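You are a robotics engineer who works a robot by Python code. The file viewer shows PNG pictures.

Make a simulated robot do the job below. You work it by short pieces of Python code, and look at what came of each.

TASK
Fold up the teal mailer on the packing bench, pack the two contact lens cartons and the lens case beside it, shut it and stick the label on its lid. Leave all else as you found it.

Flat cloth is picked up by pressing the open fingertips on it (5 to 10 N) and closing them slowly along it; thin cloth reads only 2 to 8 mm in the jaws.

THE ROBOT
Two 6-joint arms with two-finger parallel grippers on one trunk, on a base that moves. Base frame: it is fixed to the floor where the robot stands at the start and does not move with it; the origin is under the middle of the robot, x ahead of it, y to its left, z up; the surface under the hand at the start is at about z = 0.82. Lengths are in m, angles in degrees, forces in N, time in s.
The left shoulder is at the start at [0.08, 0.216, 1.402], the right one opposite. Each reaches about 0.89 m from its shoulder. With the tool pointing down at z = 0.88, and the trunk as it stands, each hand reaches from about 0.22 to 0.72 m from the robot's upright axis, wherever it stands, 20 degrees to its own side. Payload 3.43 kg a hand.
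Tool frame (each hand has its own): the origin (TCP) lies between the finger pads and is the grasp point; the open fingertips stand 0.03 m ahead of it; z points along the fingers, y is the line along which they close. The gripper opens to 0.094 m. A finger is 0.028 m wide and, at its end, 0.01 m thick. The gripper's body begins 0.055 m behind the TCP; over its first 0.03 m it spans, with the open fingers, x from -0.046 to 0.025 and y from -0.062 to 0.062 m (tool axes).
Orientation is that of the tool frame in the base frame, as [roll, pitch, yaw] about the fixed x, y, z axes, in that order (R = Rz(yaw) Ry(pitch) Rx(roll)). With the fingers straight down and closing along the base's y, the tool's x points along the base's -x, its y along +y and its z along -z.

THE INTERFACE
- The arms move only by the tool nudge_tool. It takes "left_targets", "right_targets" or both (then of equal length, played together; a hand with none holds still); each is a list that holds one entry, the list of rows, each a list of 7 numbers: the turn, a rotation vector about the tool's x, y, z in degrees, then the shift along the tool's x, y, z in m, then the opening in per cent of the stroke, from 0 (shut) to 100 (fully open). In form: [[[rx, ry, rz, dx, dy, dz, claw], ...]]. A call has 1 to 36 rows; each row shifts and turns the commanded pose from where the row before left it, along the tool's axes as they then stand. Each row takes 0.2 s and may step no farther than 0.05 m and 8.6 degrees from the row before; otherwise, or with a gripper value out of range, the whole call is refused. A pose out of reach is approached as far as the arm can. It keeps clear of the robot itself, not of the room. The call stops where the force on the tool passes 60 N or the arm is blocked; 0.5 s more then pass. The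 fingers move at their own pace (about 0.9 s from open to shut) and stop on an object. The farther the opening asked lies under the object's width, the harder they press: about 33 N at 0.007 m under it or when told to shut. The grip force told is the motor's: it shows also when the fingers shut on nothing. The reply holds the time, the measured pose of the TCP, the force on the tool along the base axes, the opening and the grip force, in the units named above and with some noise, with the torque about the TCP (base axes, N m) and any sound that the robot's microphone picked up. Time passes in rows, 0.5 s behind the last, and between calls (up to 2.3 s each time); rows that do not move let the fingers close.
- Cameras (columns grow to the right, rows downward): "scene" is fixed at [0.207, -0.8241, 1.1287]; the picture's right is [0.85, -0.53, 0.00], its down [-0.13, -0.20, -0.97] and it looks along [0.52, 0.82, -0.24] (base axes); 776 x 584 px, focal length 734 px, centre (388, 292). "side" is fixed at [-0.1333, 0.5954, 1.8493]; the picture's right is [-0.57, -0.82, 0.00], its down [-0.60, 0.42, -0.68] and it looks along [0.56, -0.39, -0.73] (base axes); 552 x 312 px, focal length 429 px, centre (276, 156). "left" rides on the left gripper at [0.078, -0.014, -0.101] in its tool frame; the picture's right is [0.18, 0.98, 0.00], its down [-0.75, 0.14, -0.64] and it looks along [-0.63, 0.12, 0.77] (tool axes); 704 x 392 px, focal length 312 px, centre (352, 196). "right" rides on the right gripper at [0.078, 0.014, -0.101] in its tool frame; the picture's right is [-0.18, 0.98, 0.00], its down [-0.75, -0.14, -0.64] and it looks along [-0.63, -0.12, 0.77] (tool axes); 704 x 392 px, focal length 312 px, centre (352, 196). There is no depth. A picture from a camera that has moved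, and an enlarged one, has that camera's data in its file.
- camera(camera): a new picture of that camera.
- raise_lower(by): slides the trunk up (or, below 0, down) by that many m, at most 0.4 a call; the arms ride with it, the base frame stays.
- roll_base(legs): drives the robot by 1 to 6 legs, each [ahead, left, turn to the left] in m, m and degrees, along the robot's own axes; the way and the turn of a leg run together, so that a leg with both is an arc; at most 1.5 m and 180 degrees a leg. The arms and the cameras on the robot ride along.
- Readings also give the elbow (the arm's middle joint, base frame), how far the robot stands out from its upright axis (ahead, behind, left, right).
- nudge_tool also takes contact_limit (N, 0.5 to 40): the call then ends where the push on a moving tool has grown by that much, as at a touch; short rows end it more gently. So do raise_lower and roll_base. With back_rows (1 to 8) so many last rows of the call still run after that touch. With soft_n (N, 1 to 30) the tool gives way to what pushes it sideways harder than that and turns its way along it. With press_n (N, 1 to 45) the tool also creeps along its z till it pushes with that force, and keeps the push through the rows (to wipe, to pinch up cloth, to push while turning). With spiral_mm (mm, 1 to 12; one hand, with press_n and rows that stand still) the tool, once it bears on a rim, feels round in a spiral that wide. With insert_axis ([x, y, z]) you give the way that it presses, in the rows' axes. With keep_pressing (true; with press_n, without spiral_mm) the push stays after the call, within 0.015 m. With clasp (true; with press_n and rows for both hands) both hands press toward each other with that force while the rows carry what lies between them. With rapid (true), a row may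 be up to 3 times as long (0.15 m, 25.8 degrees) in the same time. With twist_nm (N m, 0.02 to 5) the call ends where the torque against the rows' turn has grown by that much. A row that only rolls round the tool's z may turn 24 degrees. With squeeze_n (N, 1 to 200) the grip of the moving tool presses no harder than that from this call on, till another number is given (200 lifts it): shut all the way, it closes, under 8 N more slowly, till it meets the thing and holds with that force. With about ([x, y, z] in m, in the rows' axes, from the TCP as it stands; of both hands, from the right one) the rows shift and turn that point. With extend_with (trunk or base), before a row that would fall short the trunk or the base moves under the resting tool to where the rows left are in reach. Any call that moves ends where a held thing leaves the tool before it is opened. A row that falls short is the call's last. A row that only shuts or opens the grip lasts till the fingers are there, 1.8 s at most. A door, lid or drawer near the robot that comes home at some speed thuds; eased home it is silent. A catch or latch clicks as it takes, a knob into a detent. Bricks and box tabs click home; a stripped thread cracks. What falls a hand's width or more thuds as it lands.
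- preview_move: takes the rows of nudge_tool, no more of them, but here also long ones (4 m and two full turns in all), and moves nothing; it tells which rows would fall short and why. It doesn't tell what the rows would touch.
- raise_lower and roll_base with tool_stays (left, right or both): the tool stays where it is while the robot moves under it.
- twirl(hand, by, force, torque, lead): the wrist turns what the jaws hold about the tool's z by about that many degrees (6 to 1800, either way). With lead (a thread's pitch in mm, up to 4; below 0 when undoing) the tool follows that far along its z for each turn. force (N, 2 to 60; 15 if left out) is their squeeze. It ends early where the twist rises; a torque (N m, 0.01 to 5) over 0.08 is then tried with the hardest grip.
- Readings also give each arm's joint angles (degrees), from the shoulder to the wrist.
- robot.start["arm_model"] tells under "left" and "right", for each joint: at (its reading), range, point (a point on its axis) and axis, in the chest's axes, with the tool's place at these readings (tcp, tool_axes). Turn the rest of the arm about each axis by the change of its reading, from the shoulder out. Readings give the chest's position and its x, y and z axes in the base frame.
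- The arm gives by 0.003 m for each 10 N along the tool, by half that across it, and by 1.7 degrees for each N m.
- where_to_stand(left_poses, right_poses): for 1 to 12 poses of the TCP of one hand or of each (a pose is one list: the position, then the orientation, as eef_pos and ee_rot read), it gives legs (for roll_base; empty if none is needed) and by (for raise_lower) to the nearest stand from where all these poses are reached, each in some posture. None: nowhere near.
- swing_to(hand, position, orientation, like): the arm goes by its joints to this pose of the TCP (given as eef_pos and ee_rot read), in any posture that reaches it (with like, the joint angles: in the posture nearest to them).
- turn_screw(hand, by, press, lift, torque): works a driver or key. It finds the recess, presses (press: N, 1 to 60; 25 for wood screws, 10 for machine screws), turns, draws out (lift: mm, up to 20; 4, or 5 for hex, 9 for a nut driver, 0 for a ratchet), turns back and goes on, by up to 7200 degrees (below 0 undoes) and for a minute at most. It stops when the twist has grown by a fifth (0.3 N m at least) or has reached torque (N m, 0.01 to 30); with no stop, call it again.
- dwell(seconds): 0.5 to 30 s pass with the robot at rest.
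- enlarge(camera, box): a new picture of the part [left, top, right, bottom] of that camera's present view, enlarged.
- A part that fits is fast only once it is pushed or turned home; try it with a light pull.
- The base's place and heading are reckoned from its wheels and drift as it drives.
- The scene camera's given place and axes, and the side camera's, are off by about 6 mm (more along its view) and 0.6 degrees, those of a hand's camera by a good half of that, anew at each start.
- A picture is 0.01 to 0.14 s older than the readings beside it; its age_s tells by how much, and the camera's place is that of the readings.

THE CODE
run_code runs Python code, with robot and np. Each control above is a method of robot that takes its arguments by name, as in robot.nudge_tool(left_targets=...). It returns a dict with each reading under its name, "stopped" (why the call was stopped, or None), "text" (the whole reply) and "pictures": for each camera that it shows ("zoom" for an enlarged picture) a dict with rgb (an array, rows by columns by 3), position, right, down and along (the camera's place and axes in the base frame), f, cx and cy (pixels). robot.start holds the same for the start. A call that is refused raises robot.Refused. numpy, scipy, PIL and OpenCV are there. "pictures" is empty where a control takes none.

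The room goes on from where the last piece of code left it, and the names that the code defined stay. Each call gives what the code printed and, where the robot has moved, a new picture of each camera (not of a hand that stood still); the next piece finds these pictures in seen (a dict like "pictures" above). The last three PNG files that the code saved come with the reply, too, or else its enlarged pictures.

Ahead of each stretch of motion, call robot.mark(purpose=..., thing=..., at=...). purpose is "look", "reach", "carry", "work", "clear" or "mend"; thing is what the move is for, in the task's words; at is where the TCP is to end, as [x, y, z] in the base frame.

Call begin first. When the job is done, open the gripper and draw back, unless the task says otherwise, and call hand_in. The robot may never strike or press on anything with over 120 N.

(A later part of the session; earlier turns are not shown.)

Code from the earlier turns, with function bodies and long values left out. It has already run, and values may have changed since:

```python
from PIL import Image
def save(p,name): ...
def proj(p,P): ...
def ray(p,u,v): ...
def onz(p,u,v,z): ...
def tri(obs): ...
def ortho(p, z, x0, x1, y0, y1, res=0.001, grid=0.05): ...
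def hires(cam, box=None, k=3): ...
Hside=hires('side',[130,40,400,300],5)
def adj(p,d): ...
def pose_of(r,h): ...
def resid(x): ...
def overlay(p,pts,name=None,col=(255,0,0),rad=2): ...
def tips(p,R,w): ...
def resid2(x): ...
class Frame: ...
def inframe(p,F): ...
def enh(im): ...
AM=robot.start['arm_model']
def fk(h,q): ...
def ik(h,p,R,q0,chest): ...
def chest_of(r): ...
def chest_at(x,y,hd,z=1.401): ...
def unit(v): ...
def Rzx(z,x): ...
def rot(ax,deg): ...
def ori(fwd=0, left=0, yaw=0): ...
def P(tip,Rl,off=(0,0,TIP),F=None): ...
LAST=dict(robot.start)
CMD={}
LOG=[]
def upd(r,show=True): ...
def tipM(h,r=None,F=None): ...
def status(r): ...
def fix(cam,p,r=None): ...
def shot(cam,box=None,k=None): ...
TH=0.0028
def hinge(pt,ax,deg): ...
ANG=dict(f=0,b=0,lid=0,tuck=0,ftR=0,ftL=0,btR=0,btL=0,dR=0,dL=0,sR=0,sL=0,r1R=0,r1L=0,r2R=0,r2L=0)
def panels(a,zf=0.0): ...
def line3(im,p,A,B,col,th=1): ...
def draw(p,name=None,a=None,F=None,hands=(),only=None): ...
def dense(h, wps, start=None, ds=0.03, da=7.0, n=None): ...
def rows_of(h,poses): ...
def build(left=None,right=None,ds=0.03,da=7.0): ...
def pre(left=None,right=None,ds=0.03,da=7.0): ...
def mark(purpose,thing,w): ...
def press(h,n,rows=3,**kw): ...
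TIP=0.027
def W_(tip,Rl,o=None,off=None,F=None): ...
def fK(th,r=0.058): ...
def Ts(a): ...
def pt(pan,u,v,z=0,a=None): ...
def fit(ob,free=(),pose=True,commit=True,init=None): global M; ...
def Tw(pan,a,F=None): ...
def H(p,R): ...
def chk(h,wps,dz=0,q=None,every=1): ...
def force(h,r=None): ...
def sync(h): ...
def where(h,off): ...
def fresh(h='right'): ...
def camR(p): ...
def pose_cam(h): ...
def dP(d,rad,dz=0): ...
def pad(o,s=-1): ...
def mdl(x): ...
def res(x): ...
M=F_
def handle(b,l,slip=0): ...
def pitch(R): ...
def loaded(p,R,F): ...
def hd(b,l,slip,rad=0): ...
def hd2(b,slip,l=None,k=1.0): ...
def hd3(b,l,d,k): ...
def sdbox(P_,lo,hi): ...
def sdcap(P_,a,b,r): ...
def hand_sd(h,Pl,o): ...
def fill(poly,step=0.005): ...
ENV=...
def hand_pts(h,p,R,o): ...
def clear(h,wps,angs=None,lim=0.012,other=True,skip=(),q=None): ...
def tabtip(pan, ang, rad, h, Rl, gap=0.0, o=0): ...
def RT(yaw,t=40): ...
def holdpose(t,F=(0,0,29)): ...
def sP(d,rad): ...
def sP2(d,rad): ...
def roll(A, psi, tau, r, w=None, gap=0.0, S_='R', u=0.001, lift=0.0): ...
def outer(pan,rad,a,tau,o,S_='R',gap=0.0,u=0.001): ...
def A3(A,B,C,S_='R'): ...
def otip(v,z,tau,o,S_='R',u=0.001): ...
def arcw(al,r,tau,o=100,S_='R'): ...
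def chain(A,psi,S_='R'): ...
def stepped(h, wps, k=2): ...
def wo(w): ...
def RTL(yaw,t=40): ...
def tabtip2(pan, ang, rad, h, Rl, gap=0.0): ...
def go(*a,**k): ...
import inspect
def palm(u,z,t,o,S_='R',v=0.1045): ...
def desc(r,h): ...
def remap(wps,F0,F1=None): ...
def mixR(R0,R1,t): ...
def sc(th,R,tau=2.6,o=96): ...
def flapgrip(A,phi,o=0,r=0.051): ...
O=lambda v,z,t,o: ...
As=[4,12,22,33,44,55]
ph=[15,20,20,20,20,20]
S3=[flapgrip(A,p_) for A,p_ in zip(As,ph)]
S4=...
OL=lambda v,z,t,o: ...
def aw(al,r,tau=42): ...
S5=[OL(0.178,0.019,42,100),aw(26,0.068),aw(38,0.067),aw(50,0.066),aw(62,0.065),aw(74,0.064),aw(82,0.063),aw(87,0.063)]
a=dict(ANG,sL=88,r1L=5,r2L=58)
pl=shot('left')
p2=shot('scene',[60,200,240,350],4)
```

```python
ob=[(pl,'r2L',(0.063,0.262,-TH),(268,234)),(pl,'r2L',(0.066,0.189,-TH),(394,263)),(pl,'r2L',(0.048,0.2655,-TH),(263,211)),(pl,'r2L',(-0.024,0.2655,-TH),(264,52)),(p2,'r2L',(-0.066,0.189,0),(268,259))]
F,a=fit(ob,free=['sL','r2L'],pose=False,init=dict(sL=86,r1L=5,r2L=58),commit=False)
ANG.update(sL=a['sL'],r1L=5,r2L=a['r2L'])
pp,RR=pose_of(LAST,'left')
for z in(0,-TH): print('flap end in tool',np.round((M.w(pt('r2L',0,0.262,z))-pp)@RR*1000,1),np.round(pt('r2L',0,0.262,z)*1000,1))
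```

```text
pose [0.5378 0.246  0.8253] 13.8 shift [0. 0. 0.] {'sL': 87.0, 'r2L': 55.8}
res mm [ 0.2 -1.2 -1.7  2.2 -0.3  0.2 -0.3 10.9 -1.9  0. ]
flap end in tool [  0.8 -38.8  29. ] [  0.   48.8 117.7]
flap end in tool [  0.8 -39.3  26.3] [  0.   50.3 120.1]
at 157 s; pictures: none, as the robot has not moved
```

```python
rows=[(42,.095,.064),(42,.080,.064),(41,.066,.064),(36,.060,.060),(30,.060,.057),(24,.056,.054),(18,.056,.050),(14,.051,.047)]
S6=[OL(0.1092,z,t,wo(w)) for t,w,z in rows]
mark('work','mailer left inner flap',S6[-1])
r=go([S6[0]]+stepped('left',S6,2)[2:],None,ds=0.03,da=8,allow=True)
pl=shot('left'); save(pl,'a.png')
pr=shot('right'); save(pr,'b.png')
p2=shot('scene',[60,200,240,350],4); save(p2,'c.png')
print(where('left',pad(LAST['left_width']/0.00094,1)),where('left',pad(LAST['left_width']/0.00094,-1)))
```

```text
left err mm [-0.5  1.7  0.8] deg 0.4
t 160.5 stopped: None
  left tipM [-0.4 86.2 54. ] rot [-166.2, 0.3, -166.2] F(M) [1.4 3.3 0. ] w 0.0511 g 3.1 q [ -2   7   0  91  14 -97   2]
  right tipM [ -9.2 -44.8   3.1] rot [179.9, 9.8, -166.5] F(M) [-4.2 -4.1 22.7] w 0.039 g 0.0 q [-34  11   0  77  -6 -80  36]
  >> left joints allow a turn about the tool's z of: [170.0, -170.0]
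[ -0.4 111.5  47.7] [-0.4 60.9 60.2]
at 161 s; pictures: scene, left, side, a.png, b.png, c.png
```

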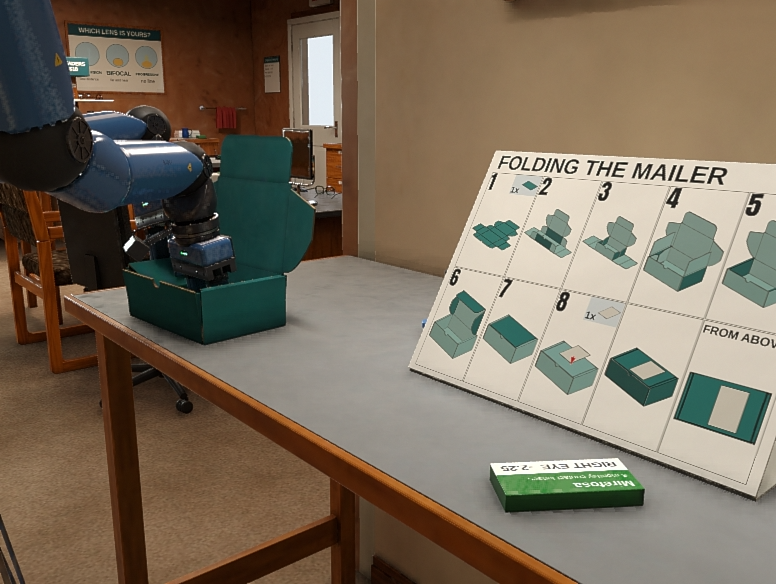

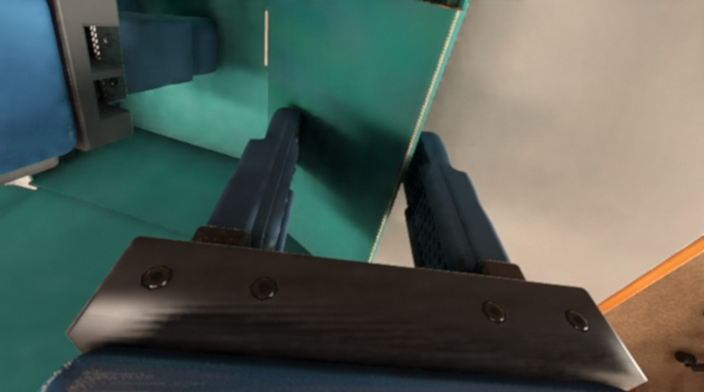

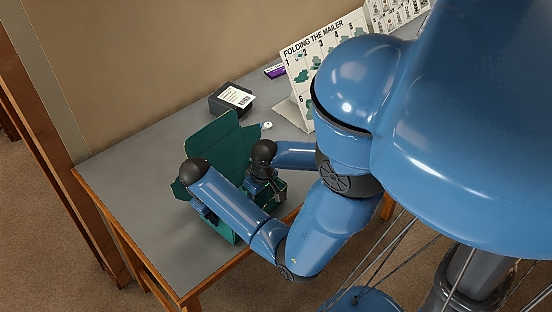

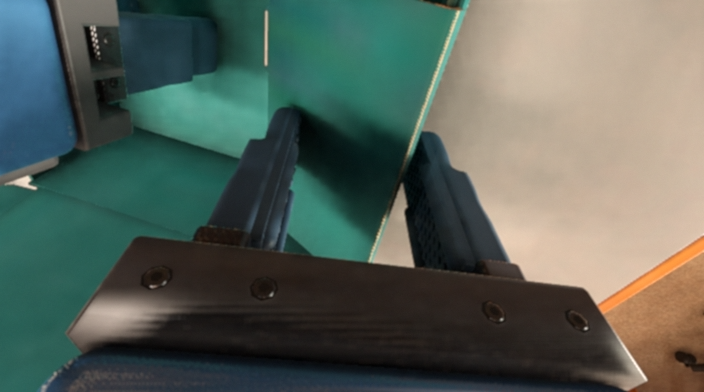

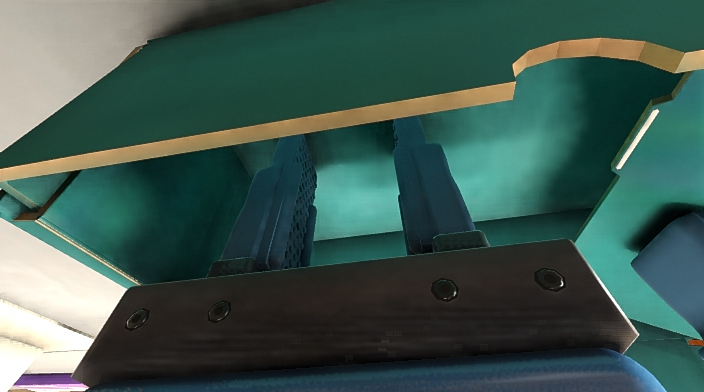

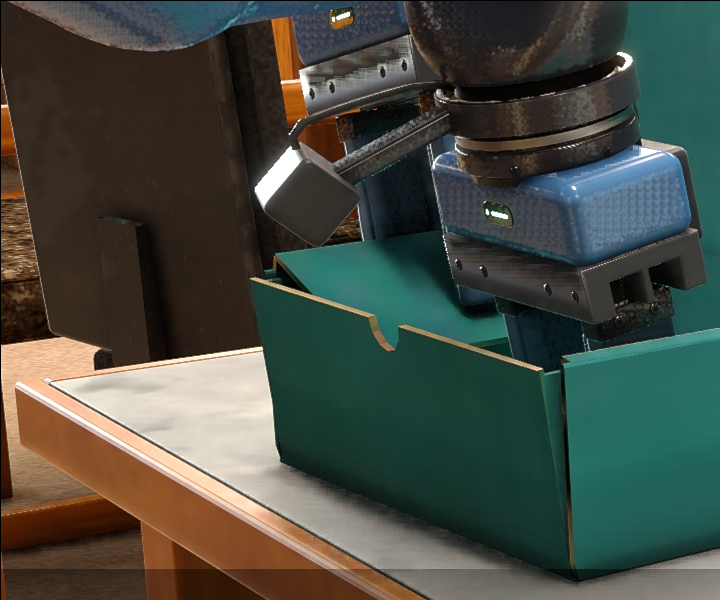

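```python
rows=[(10,.046,.043),(7,.040,.037),(4.5,.034,.032),(3,.028,.029),(2,.022,.026)]
S7=[OL(0.1088,z,t,wo(w)) for t,w,z in rows]
r=go(stepped('left',S7,2),None,ds=0.03,da=8,contact_limit=22)
pl=shot('left'); save(pl,'a.png')
pr=shot('right'); save(pr,'b.png')
p2=shot('scene',[60,200,240,350],4); save(p2,'c.png')
print(where('left',pad(LAST['left_width']/0.00094,1)),where('left',pad(LAST['left_width']/0.00094,-1)))
```

```text
left err mm [1.9 2.3 3.7] deg 0.4
t 163.0 stopped: None
  left tipM [  2.1 100.1  30.1] rot [-178.0, 0.3, -166.5] F(M) [-0.2  5.3 10.1] w 0.0224 g 6.3 q [ -6   7   0  87   2 -94   5]
  right tipM [ -9.3 -44.9   3.1] rot [179.9, 10.0, -166.6] F(M) [-2.1 -4.2 23.5] w 0.039 g 0.1 q [-34  11   0  77  -6 -80  36]
  >> left joints allow a turn about the tool's z of: [170.0, -160.0]
[  2.1 111.8  29.7] [ 2.  88.4 30.5]
at 163 s; pictures: scene, left, side, a.png, b.png, c.png
```

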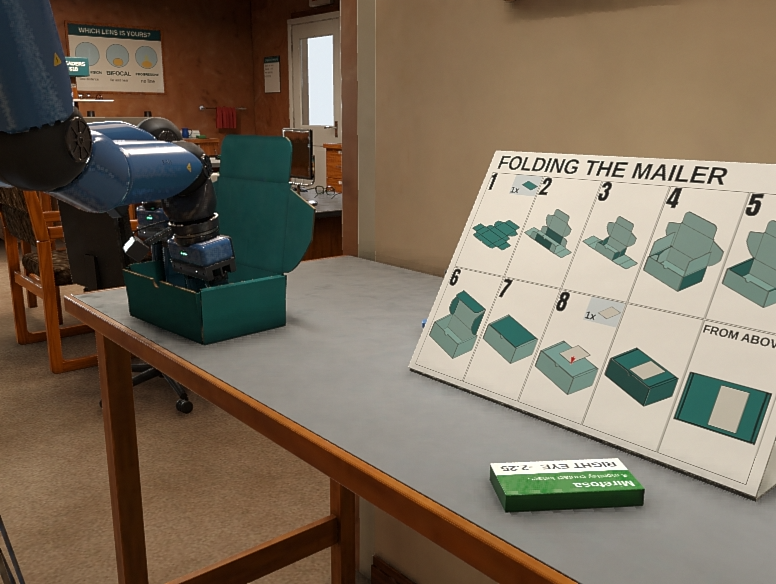

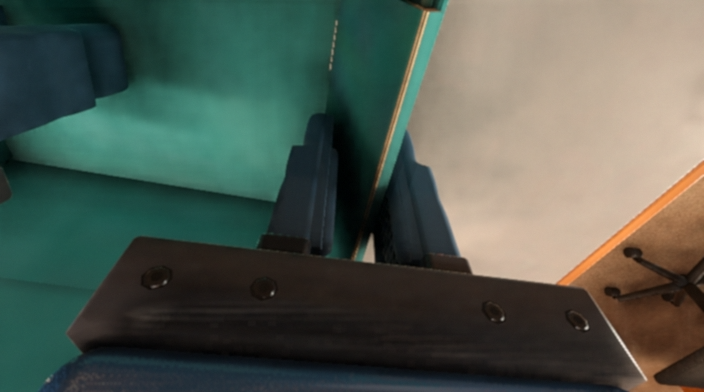

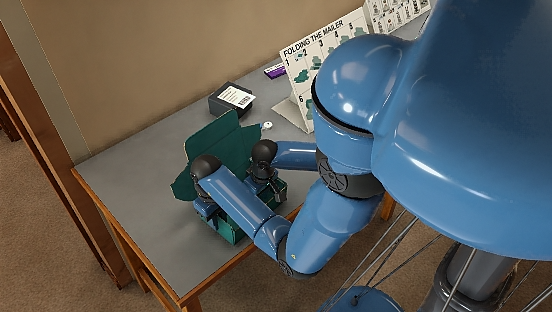

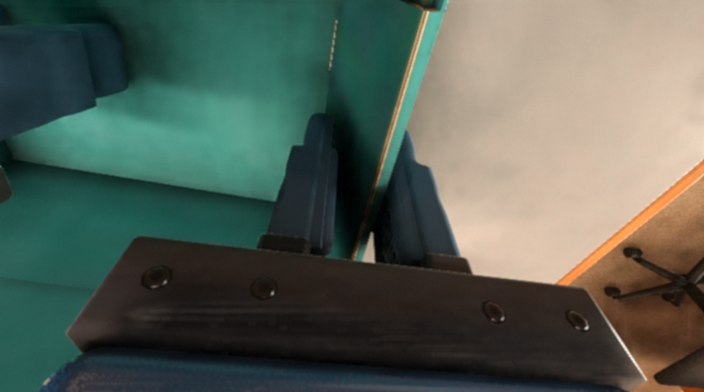

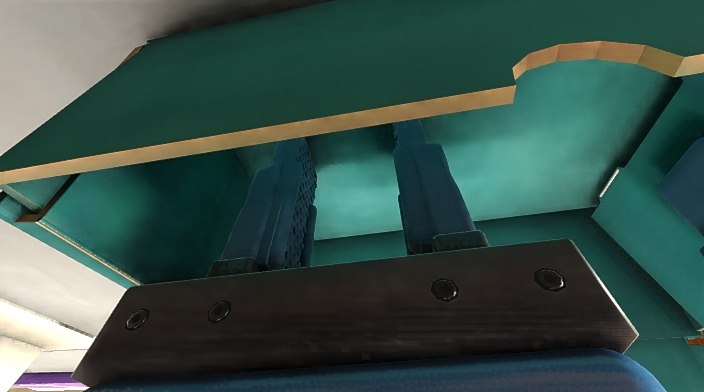

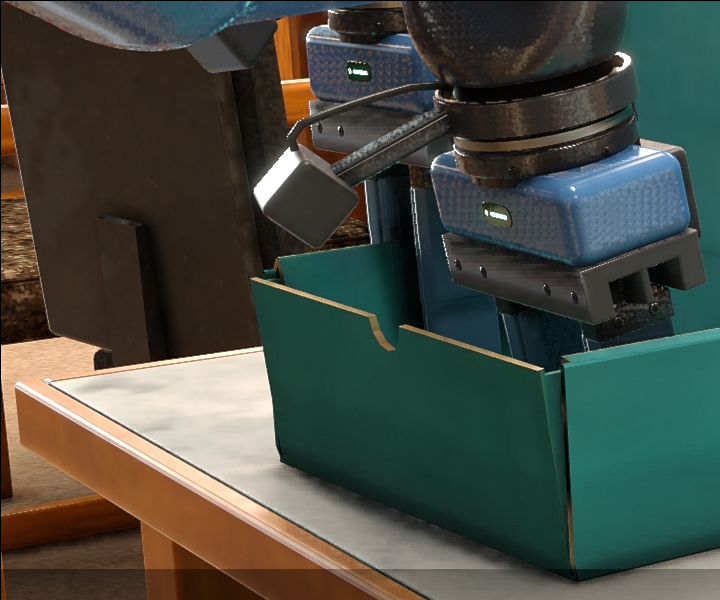

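```python
oL=wo(0.021)
def palmL(u,z,t,o,v): return W_([u,v,z],ori(t,0),o,(0.025,0,-0.055))
S8=[palmL(-0.031,0.099,8,oL,0.0995),palmL(-0.034,0.090,16,oL,0.100),palmL(-0.036,0.082,24,oL,0.101),palmL(-0.037,0.0755,31,wo(0.016),0.1025),palmL(-0.037,0.0745,31,0,0.1035)]
S8.append(S8[-1])
clear('left',S8[:5],lim=0.012,skip=('sL','r1L','r2L','ftL','btL'))
mark('work','mailer left side wall',S8[-1])
r=go(S8,None,da=5,allow=True,squeeze_n=14)
print(where('left',(0.025,0,-0.055)),where('left',(0.014,0,TIP)))
pl=shot('left'); save(pl,'a.png')
pr=shot('right',[554,60,704,260],3); save(pr,'b.png')
p2=shot('scene',[60,200,240,350],4); save(p2,'c.png')
```

```text
0 q [ -8   3   0  90  -1 -86   7]  low 26 
1 q [ -9   0   0  93  -2 -77   8]  low 21 
2 q [ -9  -4   0  94  -3 -67   9]  low 19 
3 q [ -9  -7   0  95  -5 -58  10]  low 18 
4 q [ -9  -7   0  95  -5 -57   9]  low 17 fing-base 11
left err mm [-1.8  1.8  0.5] deg 0.4
t 165.7 stopped: None
  left tipM [ 24.7 105.2  17.5] rot [-179.9, 30.6, -166.3] F(M) [-5.2  2.   4.1] w 0.0149 g 11.6 q [ -8  -7   0  95  -4 -58   8]
  right tipM [ -8.1 -44.9   2.9] rot [180.0, 10.2, -166.9] F(M) [ 0.6 -4.2 24.1] w 0.039 g 0.0 q [-34  11   0  77  -6 -80  36]
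  >> left joints allow a turn about the tool's z of: [180.0, -160.0]
[-38.6 105.5  75.4] [ 12.6 105.3  10.4]
at 166 s; pictures: scene, left, side, a.png, b.png, c.png
```

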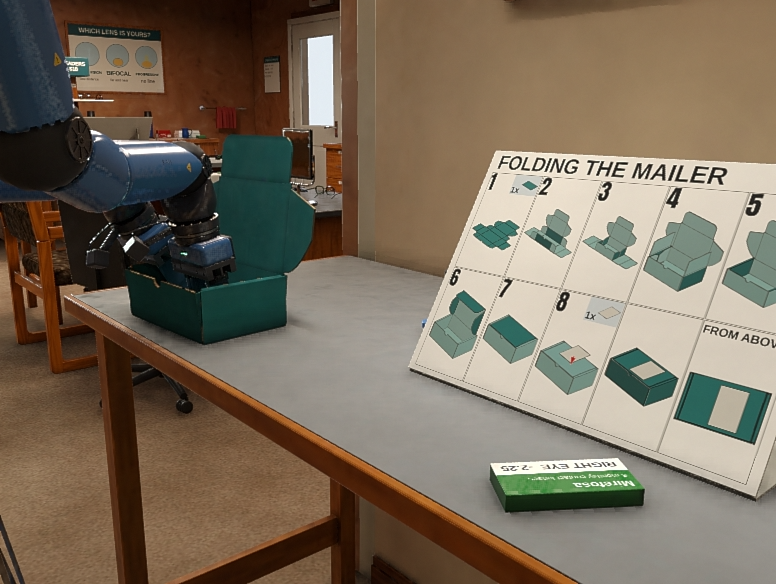

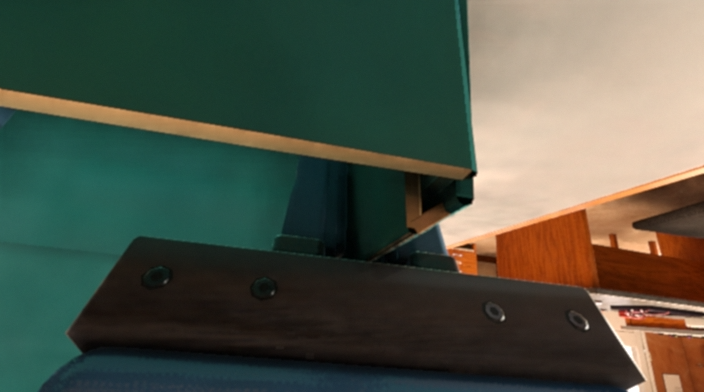

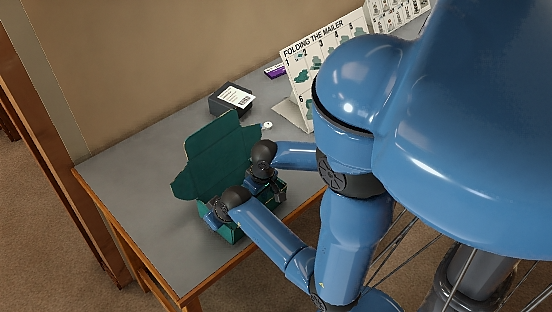

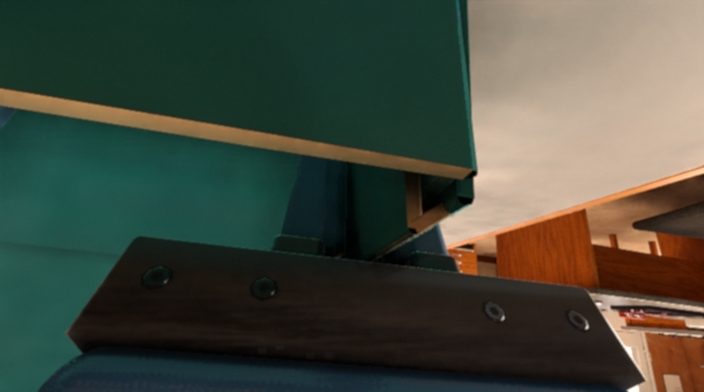

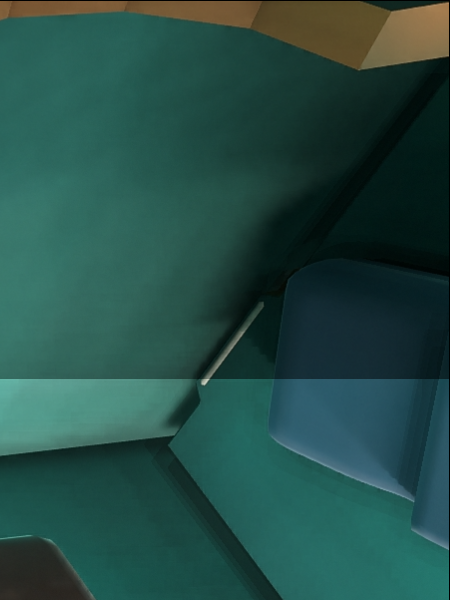

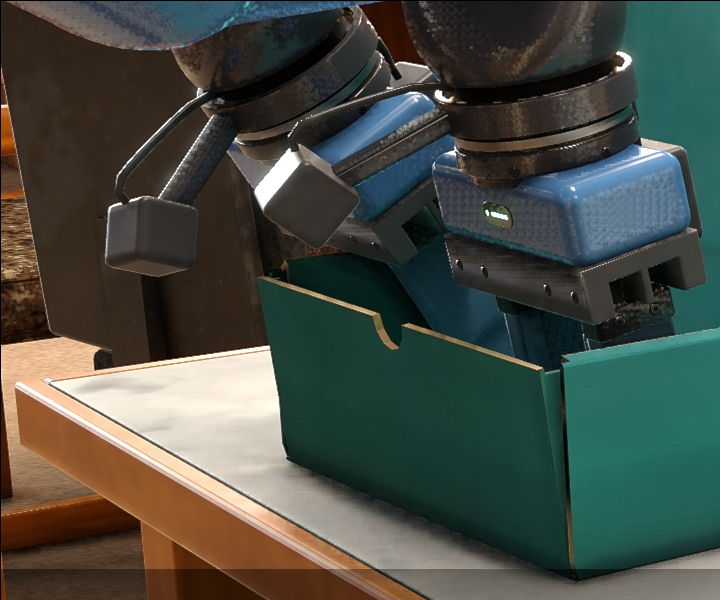

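```python
r=robot.nudge_tool(left_targets=[[[0,0,0,0,0,0,0]]*3],squeeze_n=200); upd(r)
pr0=shot('right',[584,130,704,230],4)
ax=CMD['left'][1].T@np.array([0,0,-1.0])
r=press('left',42,rows=7,insert_axis=[round(float(x),4) for x in ax],squeeze_n=13)
print(r['left_ft_torque'],where('left',(0.025,0,-0.055)),where('left',(0.014,0,TIP)))
pl=shot('left',[340,150,520,280]); save(pl,'a.png')
pr=shot('right',[584,130,704,230],4); Image.fromarray(np.hstack([pr0['rgb'],pr['rgb']]).astype(np.uint8)).save('b.png')
p2=shot('scene',[60,200,240,350],4); save(p2,'c.png')
```

```text
t 166.9 stopped: None
  left tipM [ 24.7 105.5  17.8] rot [179.8, 30.6, -167.1] F(M) [-5.4  3.7  3.3] w 0.0123 g 31.2 q [ -8  -7   0  95  -4 -58   8]
  right tipM [ -8.  -44.8   2.9] rot [180.0, 10.2, -166.9] F(M) [-0.5 -4.5 24.1] w 0.039 g 0.0 q [-34  11   0  77  -6 -80  36]
  >> left joints allow a turn about the tool's z of: [180.0, -160.0]
t 168.5 stopped: None
  left tipM [ 25.8 104.8  13.3] rot [179.9, 30.7, -166.6] F(M) [-9.3  6.4 39.8] w 0.0135 g 12.5 q [ -8  -6   0  93  -4 -57   8]
  right tipM [ -8.  -44.8   3.1] rot [179.8, 10.8, -166.8] F(M) [ 2.8 -4.  23.5] w 0.039 g 0.1 q [-34  11   0  76  -6 -79  36]
  >> left joints allow a turn about the tool's z of: [180.0, -160.0] | heard: click, click
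[-0.22, 1.0, -0.09] [-37.6 105.1  71. ] [ 13.8 104.9   6.1]
at 169 s; pictures: scene, left, side, a.png, b.png, c.png
```

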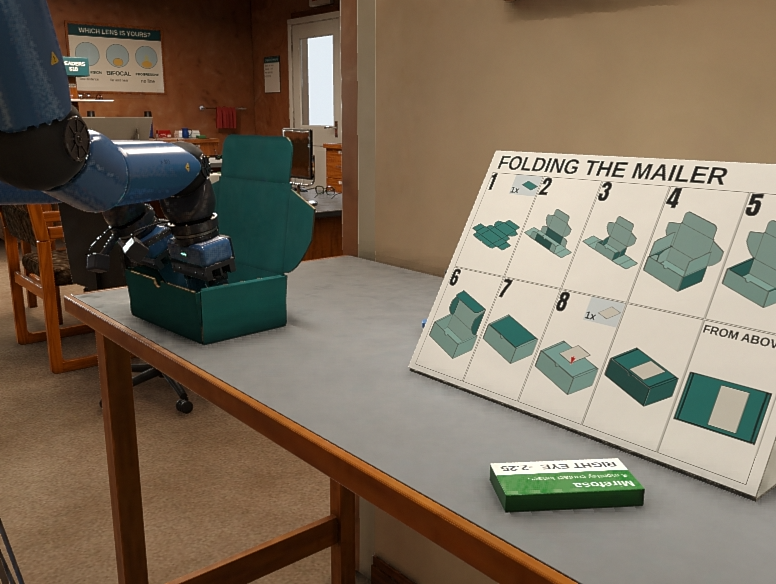

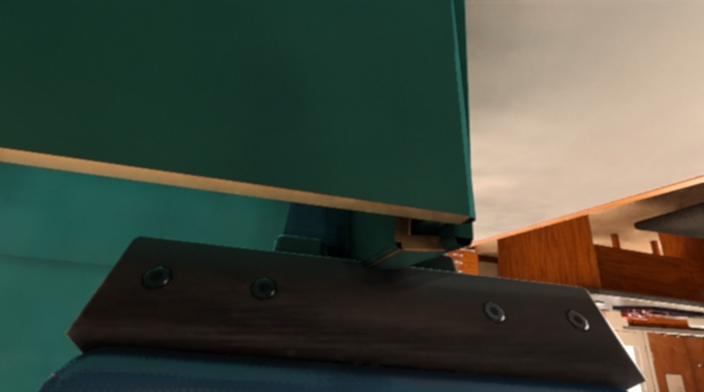

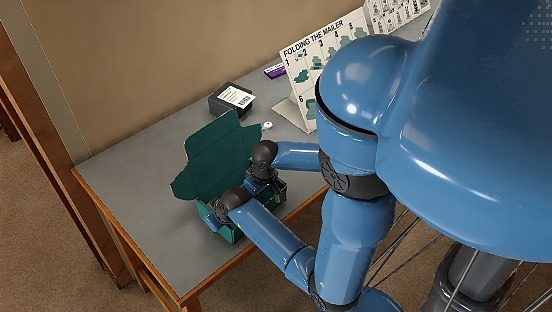

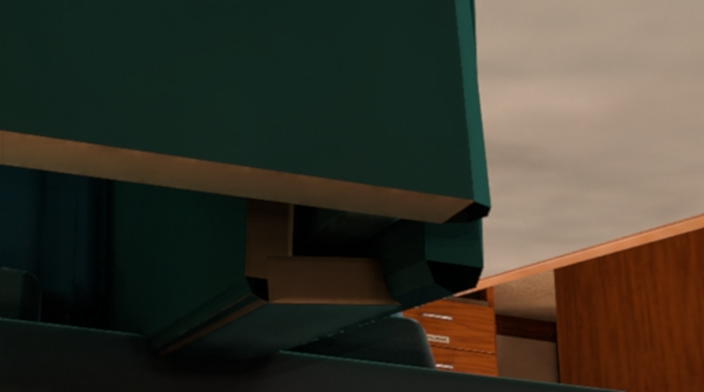

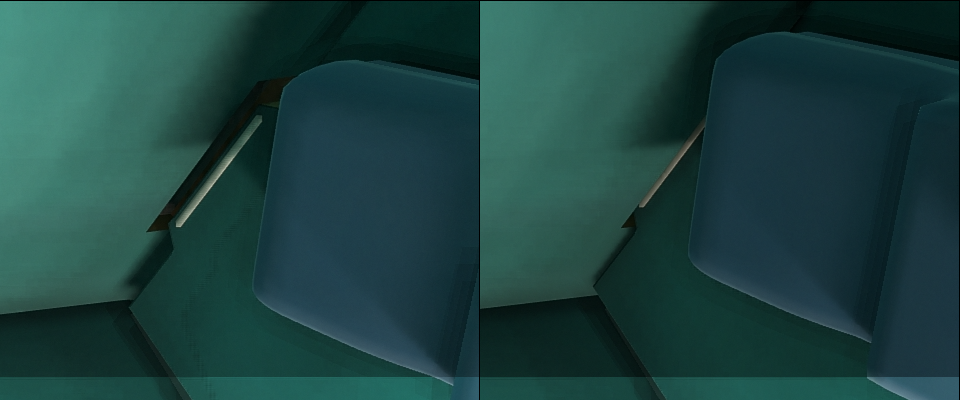

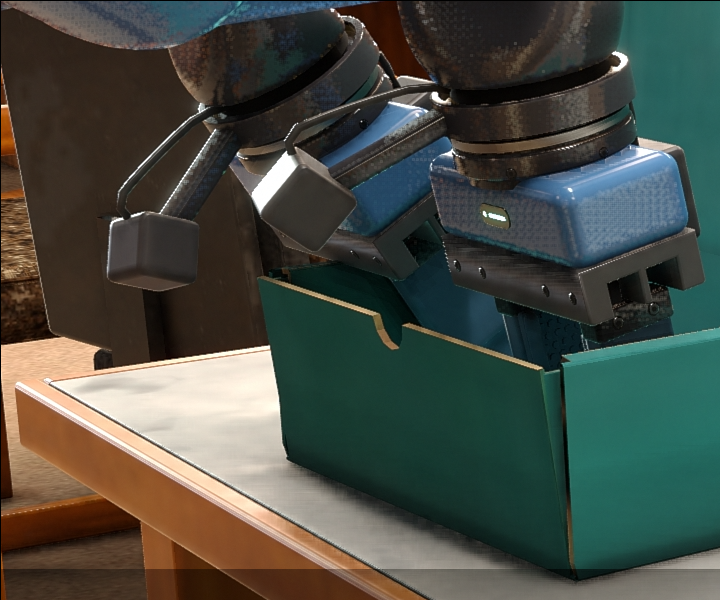

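```python
for r_ in LOG:
    if 'heard' in r_.get('text',''): print(r_['time'],[l for l in r_['text'].split('\n') if 'heard' in l])
pa=shot('right',[60,90,300,260],3); 
im=np.asarray(pa['rgb']).astype(float); im=np.clip((im/255)**0.55*255,0,255).astype(np.uint8); Image.fromarray(im).save('a.png')
ps=shot('side',[190,150,310,255],5); save(ps,'b.png')
p2=shot('scene',[185,262,300,350]); save(p2,'c.png')
```

```text
168.5 ['heard: click, click']
at 169 s; pictures: a.png, b.png, c.png
```

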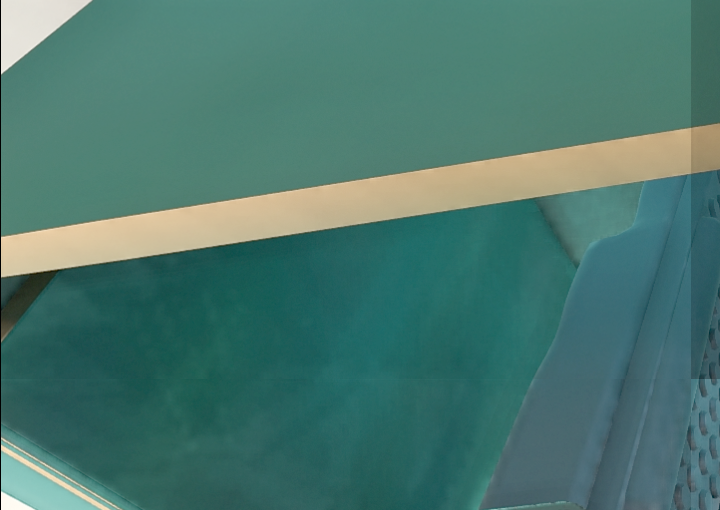

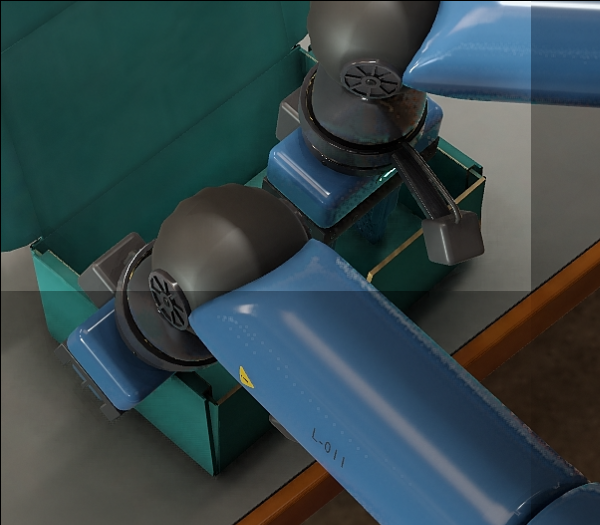

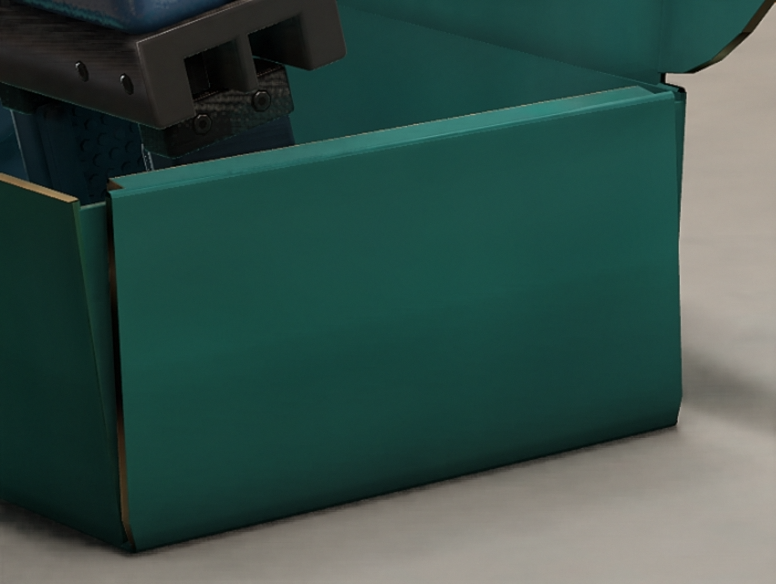

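```python
c=CMD['left']; oL2=wo(0.034)
S9=[(c[0],c[1],oL2),(c[0],c[1],oL2),palmL(-0.040,0.084,30,oL2,0.1045)]
mark('clear','mailer left side wall',S9[-1])
r=go(S9,None,ds=0.012,allow=True,squeeze_n=200)
pl=shot('left',[300,120,520,280]); im=np.asarray(pl['rgb']).astype(float); Image.fromarray(np.clip((im/255)**0.6*255,0,255).astype(np.uint8)).save('a.png')
pr=shot('right',[584,130,704,230],4); save(pr,'b.png')
pr2=shot('right',[0,160,100,240]); im=np.asarray(pr2['rgb']).astype(float); Image.fromarray(np.clip((im/255)**0.6*255,0,255).astype(np.uint8)).save('c.png')
```

```text
left err mm [-4.4  2.7 -4.4] deg 0.3
t 170.5 stopped: None
  left tipM [ 18.4 107.3  21.1] rot [179.9, 30.2, -166.1] F(M) [-0.5 -0.8  1.5] w 0.0326 g 0.2 q [ -8  -8   0  97  -4 -59   9]
  right tipM [ -7.8 -44.8   2.9] rot [-180.0, 10.0, -166.8] F(M) [-2.  -3.7 23.1] w 0.039 g 0.1 q [-34  11   0  77  -6 -80  36]
  >> left joints allow a turn about the tool's z of: [180.0, -160.0]
at 170 s; pictures: scene, left, side, a.png, b.png, c.png
```

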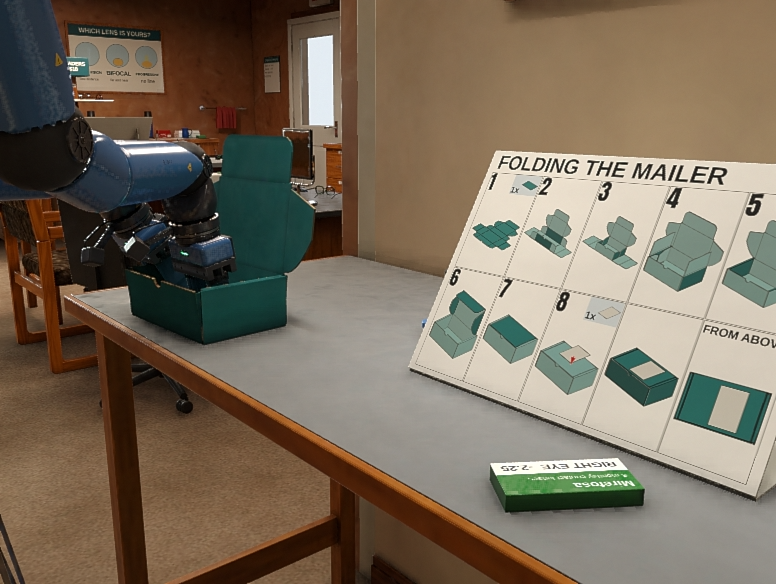

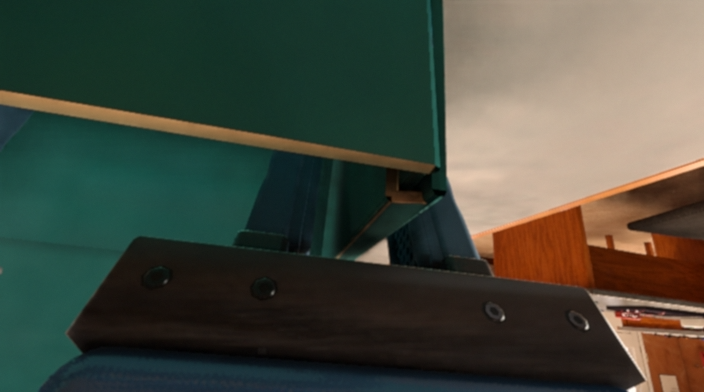

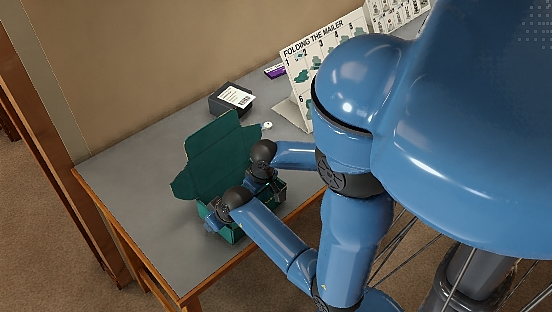

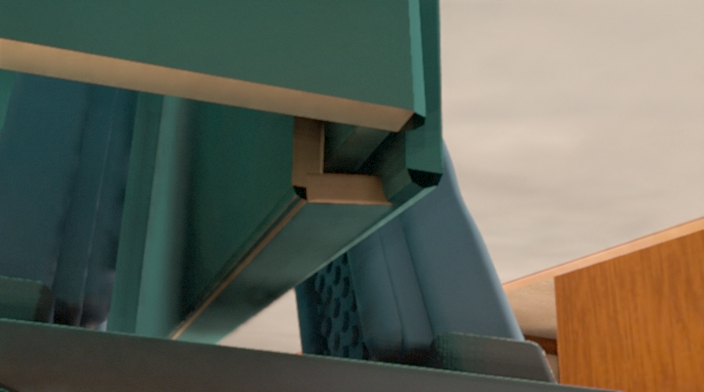

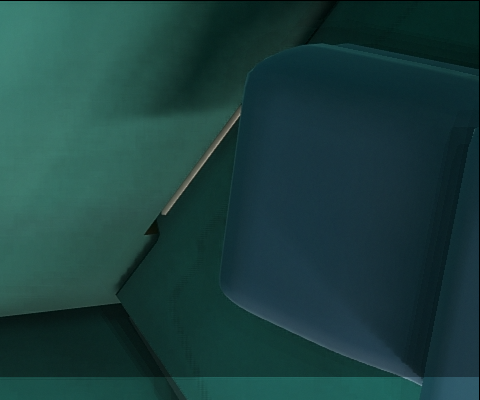

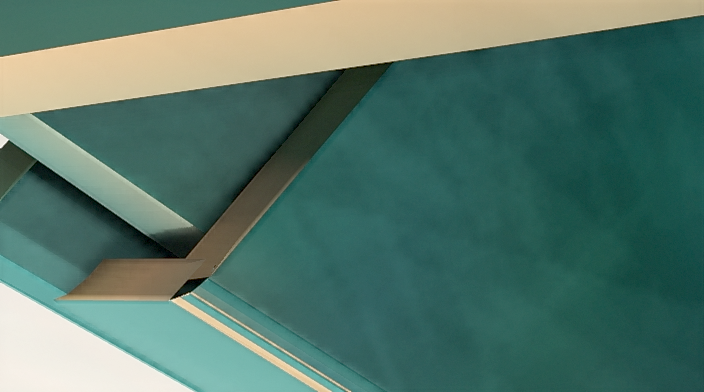

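```python
def onu(p,x,y,u):
    o,d=ray(p,x,y); o=M.l(o); d=d@M.R; return o+d*(u-o[0])/d[0]
for nm,p_,pts in(('L',pl,[(308,201),(391,205)]),('R',pr2,[(173,300),(57,300)])):
    A_,B_=[onu(p_,*q,-0.066) for q in pts]; print(nm,np.round(A_*1000,1),np.round(B_*1000,1),'slope deg',np.degrees(np.arctan2(A_[2]-B_[2],abs(A_[1]-B_[1]))))
print(ENV.keys()); print({k:(np.round(v.min(0),3),np.round(v.max(0),3)) for k,v in ENV.items()})
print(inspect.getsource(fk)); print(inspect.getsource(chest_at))
for h in('left',):
    print({k:np.round(v,3).tolist() for k,v in AM[h].items()})
print(robot.start['stands out'])
```

```text
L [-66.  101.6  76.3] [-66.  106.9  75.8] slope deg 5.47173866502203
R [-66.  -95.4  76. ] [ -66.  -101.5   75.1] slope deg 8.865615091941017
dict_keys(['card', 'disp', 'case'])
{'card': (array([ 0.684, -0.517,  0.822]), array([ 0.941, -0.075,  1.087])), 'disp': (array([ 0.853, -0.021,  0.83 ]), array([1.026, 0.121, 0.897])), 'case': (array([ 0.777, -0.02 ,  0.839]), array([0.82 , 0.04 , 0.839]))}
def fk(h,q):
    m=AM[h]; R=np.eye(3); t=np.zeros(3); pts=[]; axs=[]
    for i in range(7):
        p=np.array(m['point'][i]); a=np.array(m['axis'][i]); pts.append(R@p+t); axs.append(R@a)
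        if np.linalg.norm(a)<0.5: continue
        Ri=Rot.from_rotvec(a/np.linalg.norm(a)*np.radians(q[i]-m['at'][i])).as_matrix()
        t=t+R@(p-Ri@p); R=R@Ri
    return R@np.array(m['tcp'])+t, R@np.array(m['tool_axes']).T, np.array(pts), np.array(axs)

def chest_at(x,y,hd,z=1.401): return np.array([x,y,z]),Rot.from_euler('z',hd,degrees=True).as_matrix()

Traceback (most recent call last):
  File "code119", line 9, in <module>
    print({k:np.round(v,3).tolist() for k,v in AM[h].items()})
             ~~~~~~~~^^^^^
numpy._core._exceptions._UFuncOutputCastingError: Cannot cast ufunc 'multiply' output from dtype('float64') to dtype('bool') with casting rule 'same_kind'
at 170 s; pictures: none, as the robot has not moved
```

```python
m=AM['left']
for k in m: 
    try: print(k,np.round(np.array(m[k],float),3).tolist())
    except Exception as e: print(k,m[k])
print(robot.start['stands out'], robot.start['chest position'], robot.start['trunk travel left (down, up)'])
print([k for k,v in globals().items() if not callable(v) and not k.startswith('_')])
ps=shot('side',[0,0,552,312],2); save(ps,'a.png')
ps2=shot('side',[195,35,335,145],6); save(ps2,'b.png')
```

```text
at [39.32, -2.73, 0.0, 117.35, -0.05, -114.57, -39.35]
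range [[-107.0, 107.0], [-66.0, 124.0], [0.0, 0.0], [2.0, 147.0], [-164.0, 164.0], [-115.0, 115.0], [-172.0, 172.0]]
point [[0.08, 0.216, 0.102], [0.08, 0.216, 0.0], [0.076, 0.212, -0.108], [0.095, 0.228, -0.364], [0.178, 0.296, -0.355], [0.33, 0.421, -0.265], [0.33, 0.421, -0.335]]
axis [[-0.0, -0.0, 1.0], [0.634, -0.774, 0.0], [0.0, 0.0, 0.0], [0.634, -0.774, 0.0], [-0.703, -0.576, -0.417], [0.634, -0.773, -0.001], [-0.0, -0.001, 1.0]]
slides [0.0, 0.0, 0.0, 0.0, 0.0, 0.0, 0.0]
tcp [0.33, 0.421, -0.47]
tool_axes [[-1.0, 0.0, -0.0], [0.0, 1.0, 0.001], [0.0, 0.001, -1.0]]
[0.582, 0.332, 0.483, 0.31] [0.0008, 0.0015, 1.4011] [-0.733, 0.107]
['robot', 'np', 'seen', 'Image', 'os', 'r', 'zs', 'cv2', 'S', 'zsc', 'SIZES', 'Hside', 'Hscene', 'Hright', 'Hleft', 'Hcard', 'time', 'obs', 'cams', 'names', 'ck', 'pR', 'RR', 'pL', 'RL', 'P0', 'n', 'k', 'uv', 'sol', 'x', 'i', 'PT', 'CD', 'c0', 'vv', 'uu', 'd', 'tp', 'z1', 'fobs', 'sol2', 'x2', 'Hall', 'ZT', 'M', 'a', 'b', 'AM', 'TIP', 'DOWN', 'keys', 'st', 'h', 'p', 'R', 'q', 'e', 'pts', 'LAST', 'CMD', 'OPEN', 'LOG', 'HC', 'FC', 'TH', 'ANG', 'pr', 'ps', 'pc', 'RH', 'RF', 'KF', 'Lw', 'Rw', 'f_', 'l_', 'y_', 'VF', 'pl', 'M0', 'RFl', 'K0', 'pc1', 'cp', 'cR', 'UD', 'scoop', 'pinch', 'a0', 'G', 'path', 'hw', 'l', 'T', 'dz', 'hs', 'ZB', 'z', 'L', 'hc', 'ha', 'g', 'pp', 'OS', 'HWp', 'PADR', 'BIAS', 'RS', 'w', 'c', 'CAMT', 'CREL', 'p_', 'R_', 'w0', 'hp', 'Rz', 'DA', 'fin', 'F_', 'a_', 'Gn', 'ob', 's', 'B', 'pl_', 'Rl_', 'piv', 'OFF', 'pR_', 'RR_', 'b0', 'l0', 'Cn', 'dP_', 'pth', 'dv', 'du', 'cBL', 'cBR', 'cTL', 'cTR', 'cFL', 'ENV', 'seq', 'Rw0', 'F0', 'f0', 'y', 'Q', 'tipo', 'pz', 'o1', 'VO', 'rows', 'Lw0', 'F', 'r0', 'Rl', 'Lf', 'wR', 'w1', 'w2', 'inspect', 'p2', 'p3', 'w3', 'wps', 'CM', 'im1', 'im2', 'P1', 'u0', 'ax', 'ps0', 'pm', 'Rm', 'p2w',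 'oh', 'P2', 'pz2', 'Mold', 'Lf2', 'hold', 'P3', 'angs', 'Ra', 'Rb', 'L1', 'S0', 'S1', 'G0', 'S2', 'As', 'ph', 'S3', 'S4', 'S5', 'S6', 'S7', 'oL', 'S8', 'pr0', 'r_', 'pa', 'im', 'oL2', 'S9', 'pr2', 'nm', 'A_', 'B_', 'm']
at 170 s; pictures: a.png, b.png
```

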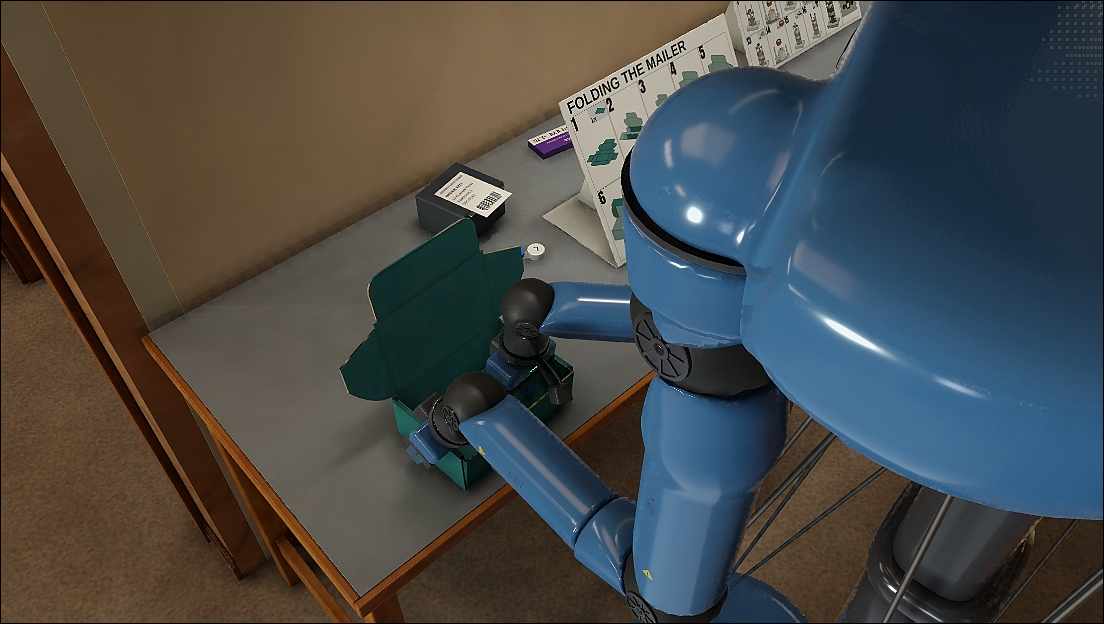

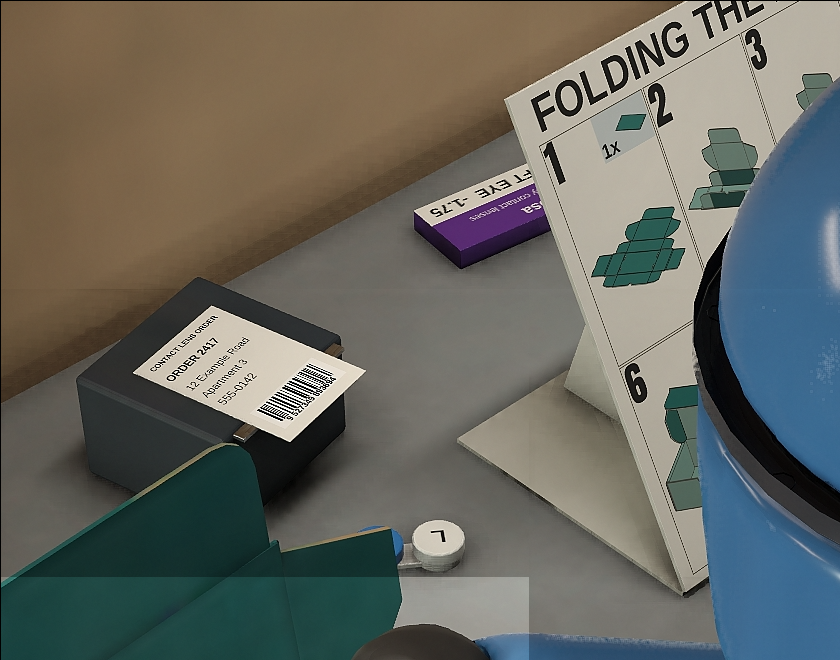

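```python
H0=Hside; print(np.asarray(H0['rgb']).shape,H0['f'])
im=np.asarray(H0['rgb']).astype(float); k=im.shape[1]/552
sub=im[int(130*k):,int(300*k):]; sub=np.clip((sub/255)**0.6*255,0,255).astype(np.uint8)
Image.fromarray(sub).resize((1008,728)).save('a.png')
ps=shot('side',[300,130,552,312],4); im=np.asarray(ps['rgb']).astype(float); Image.fromarray(np.clip((im/255)**0.6*255,0,255).astype(np.uint8)).save('b.png')
pc=shot('scene',[0,200,400,584],2); im=np.asarray(pc['rgb']).astype(float); Image.fromarray(np.clip((im/255)**0.6*255,0,255).astype(np.uint8)).save('c.png')
```

```text
(1300, 1350, 3) 2143.0
at 170 s; pictures: a.png, b.png, c.png
```

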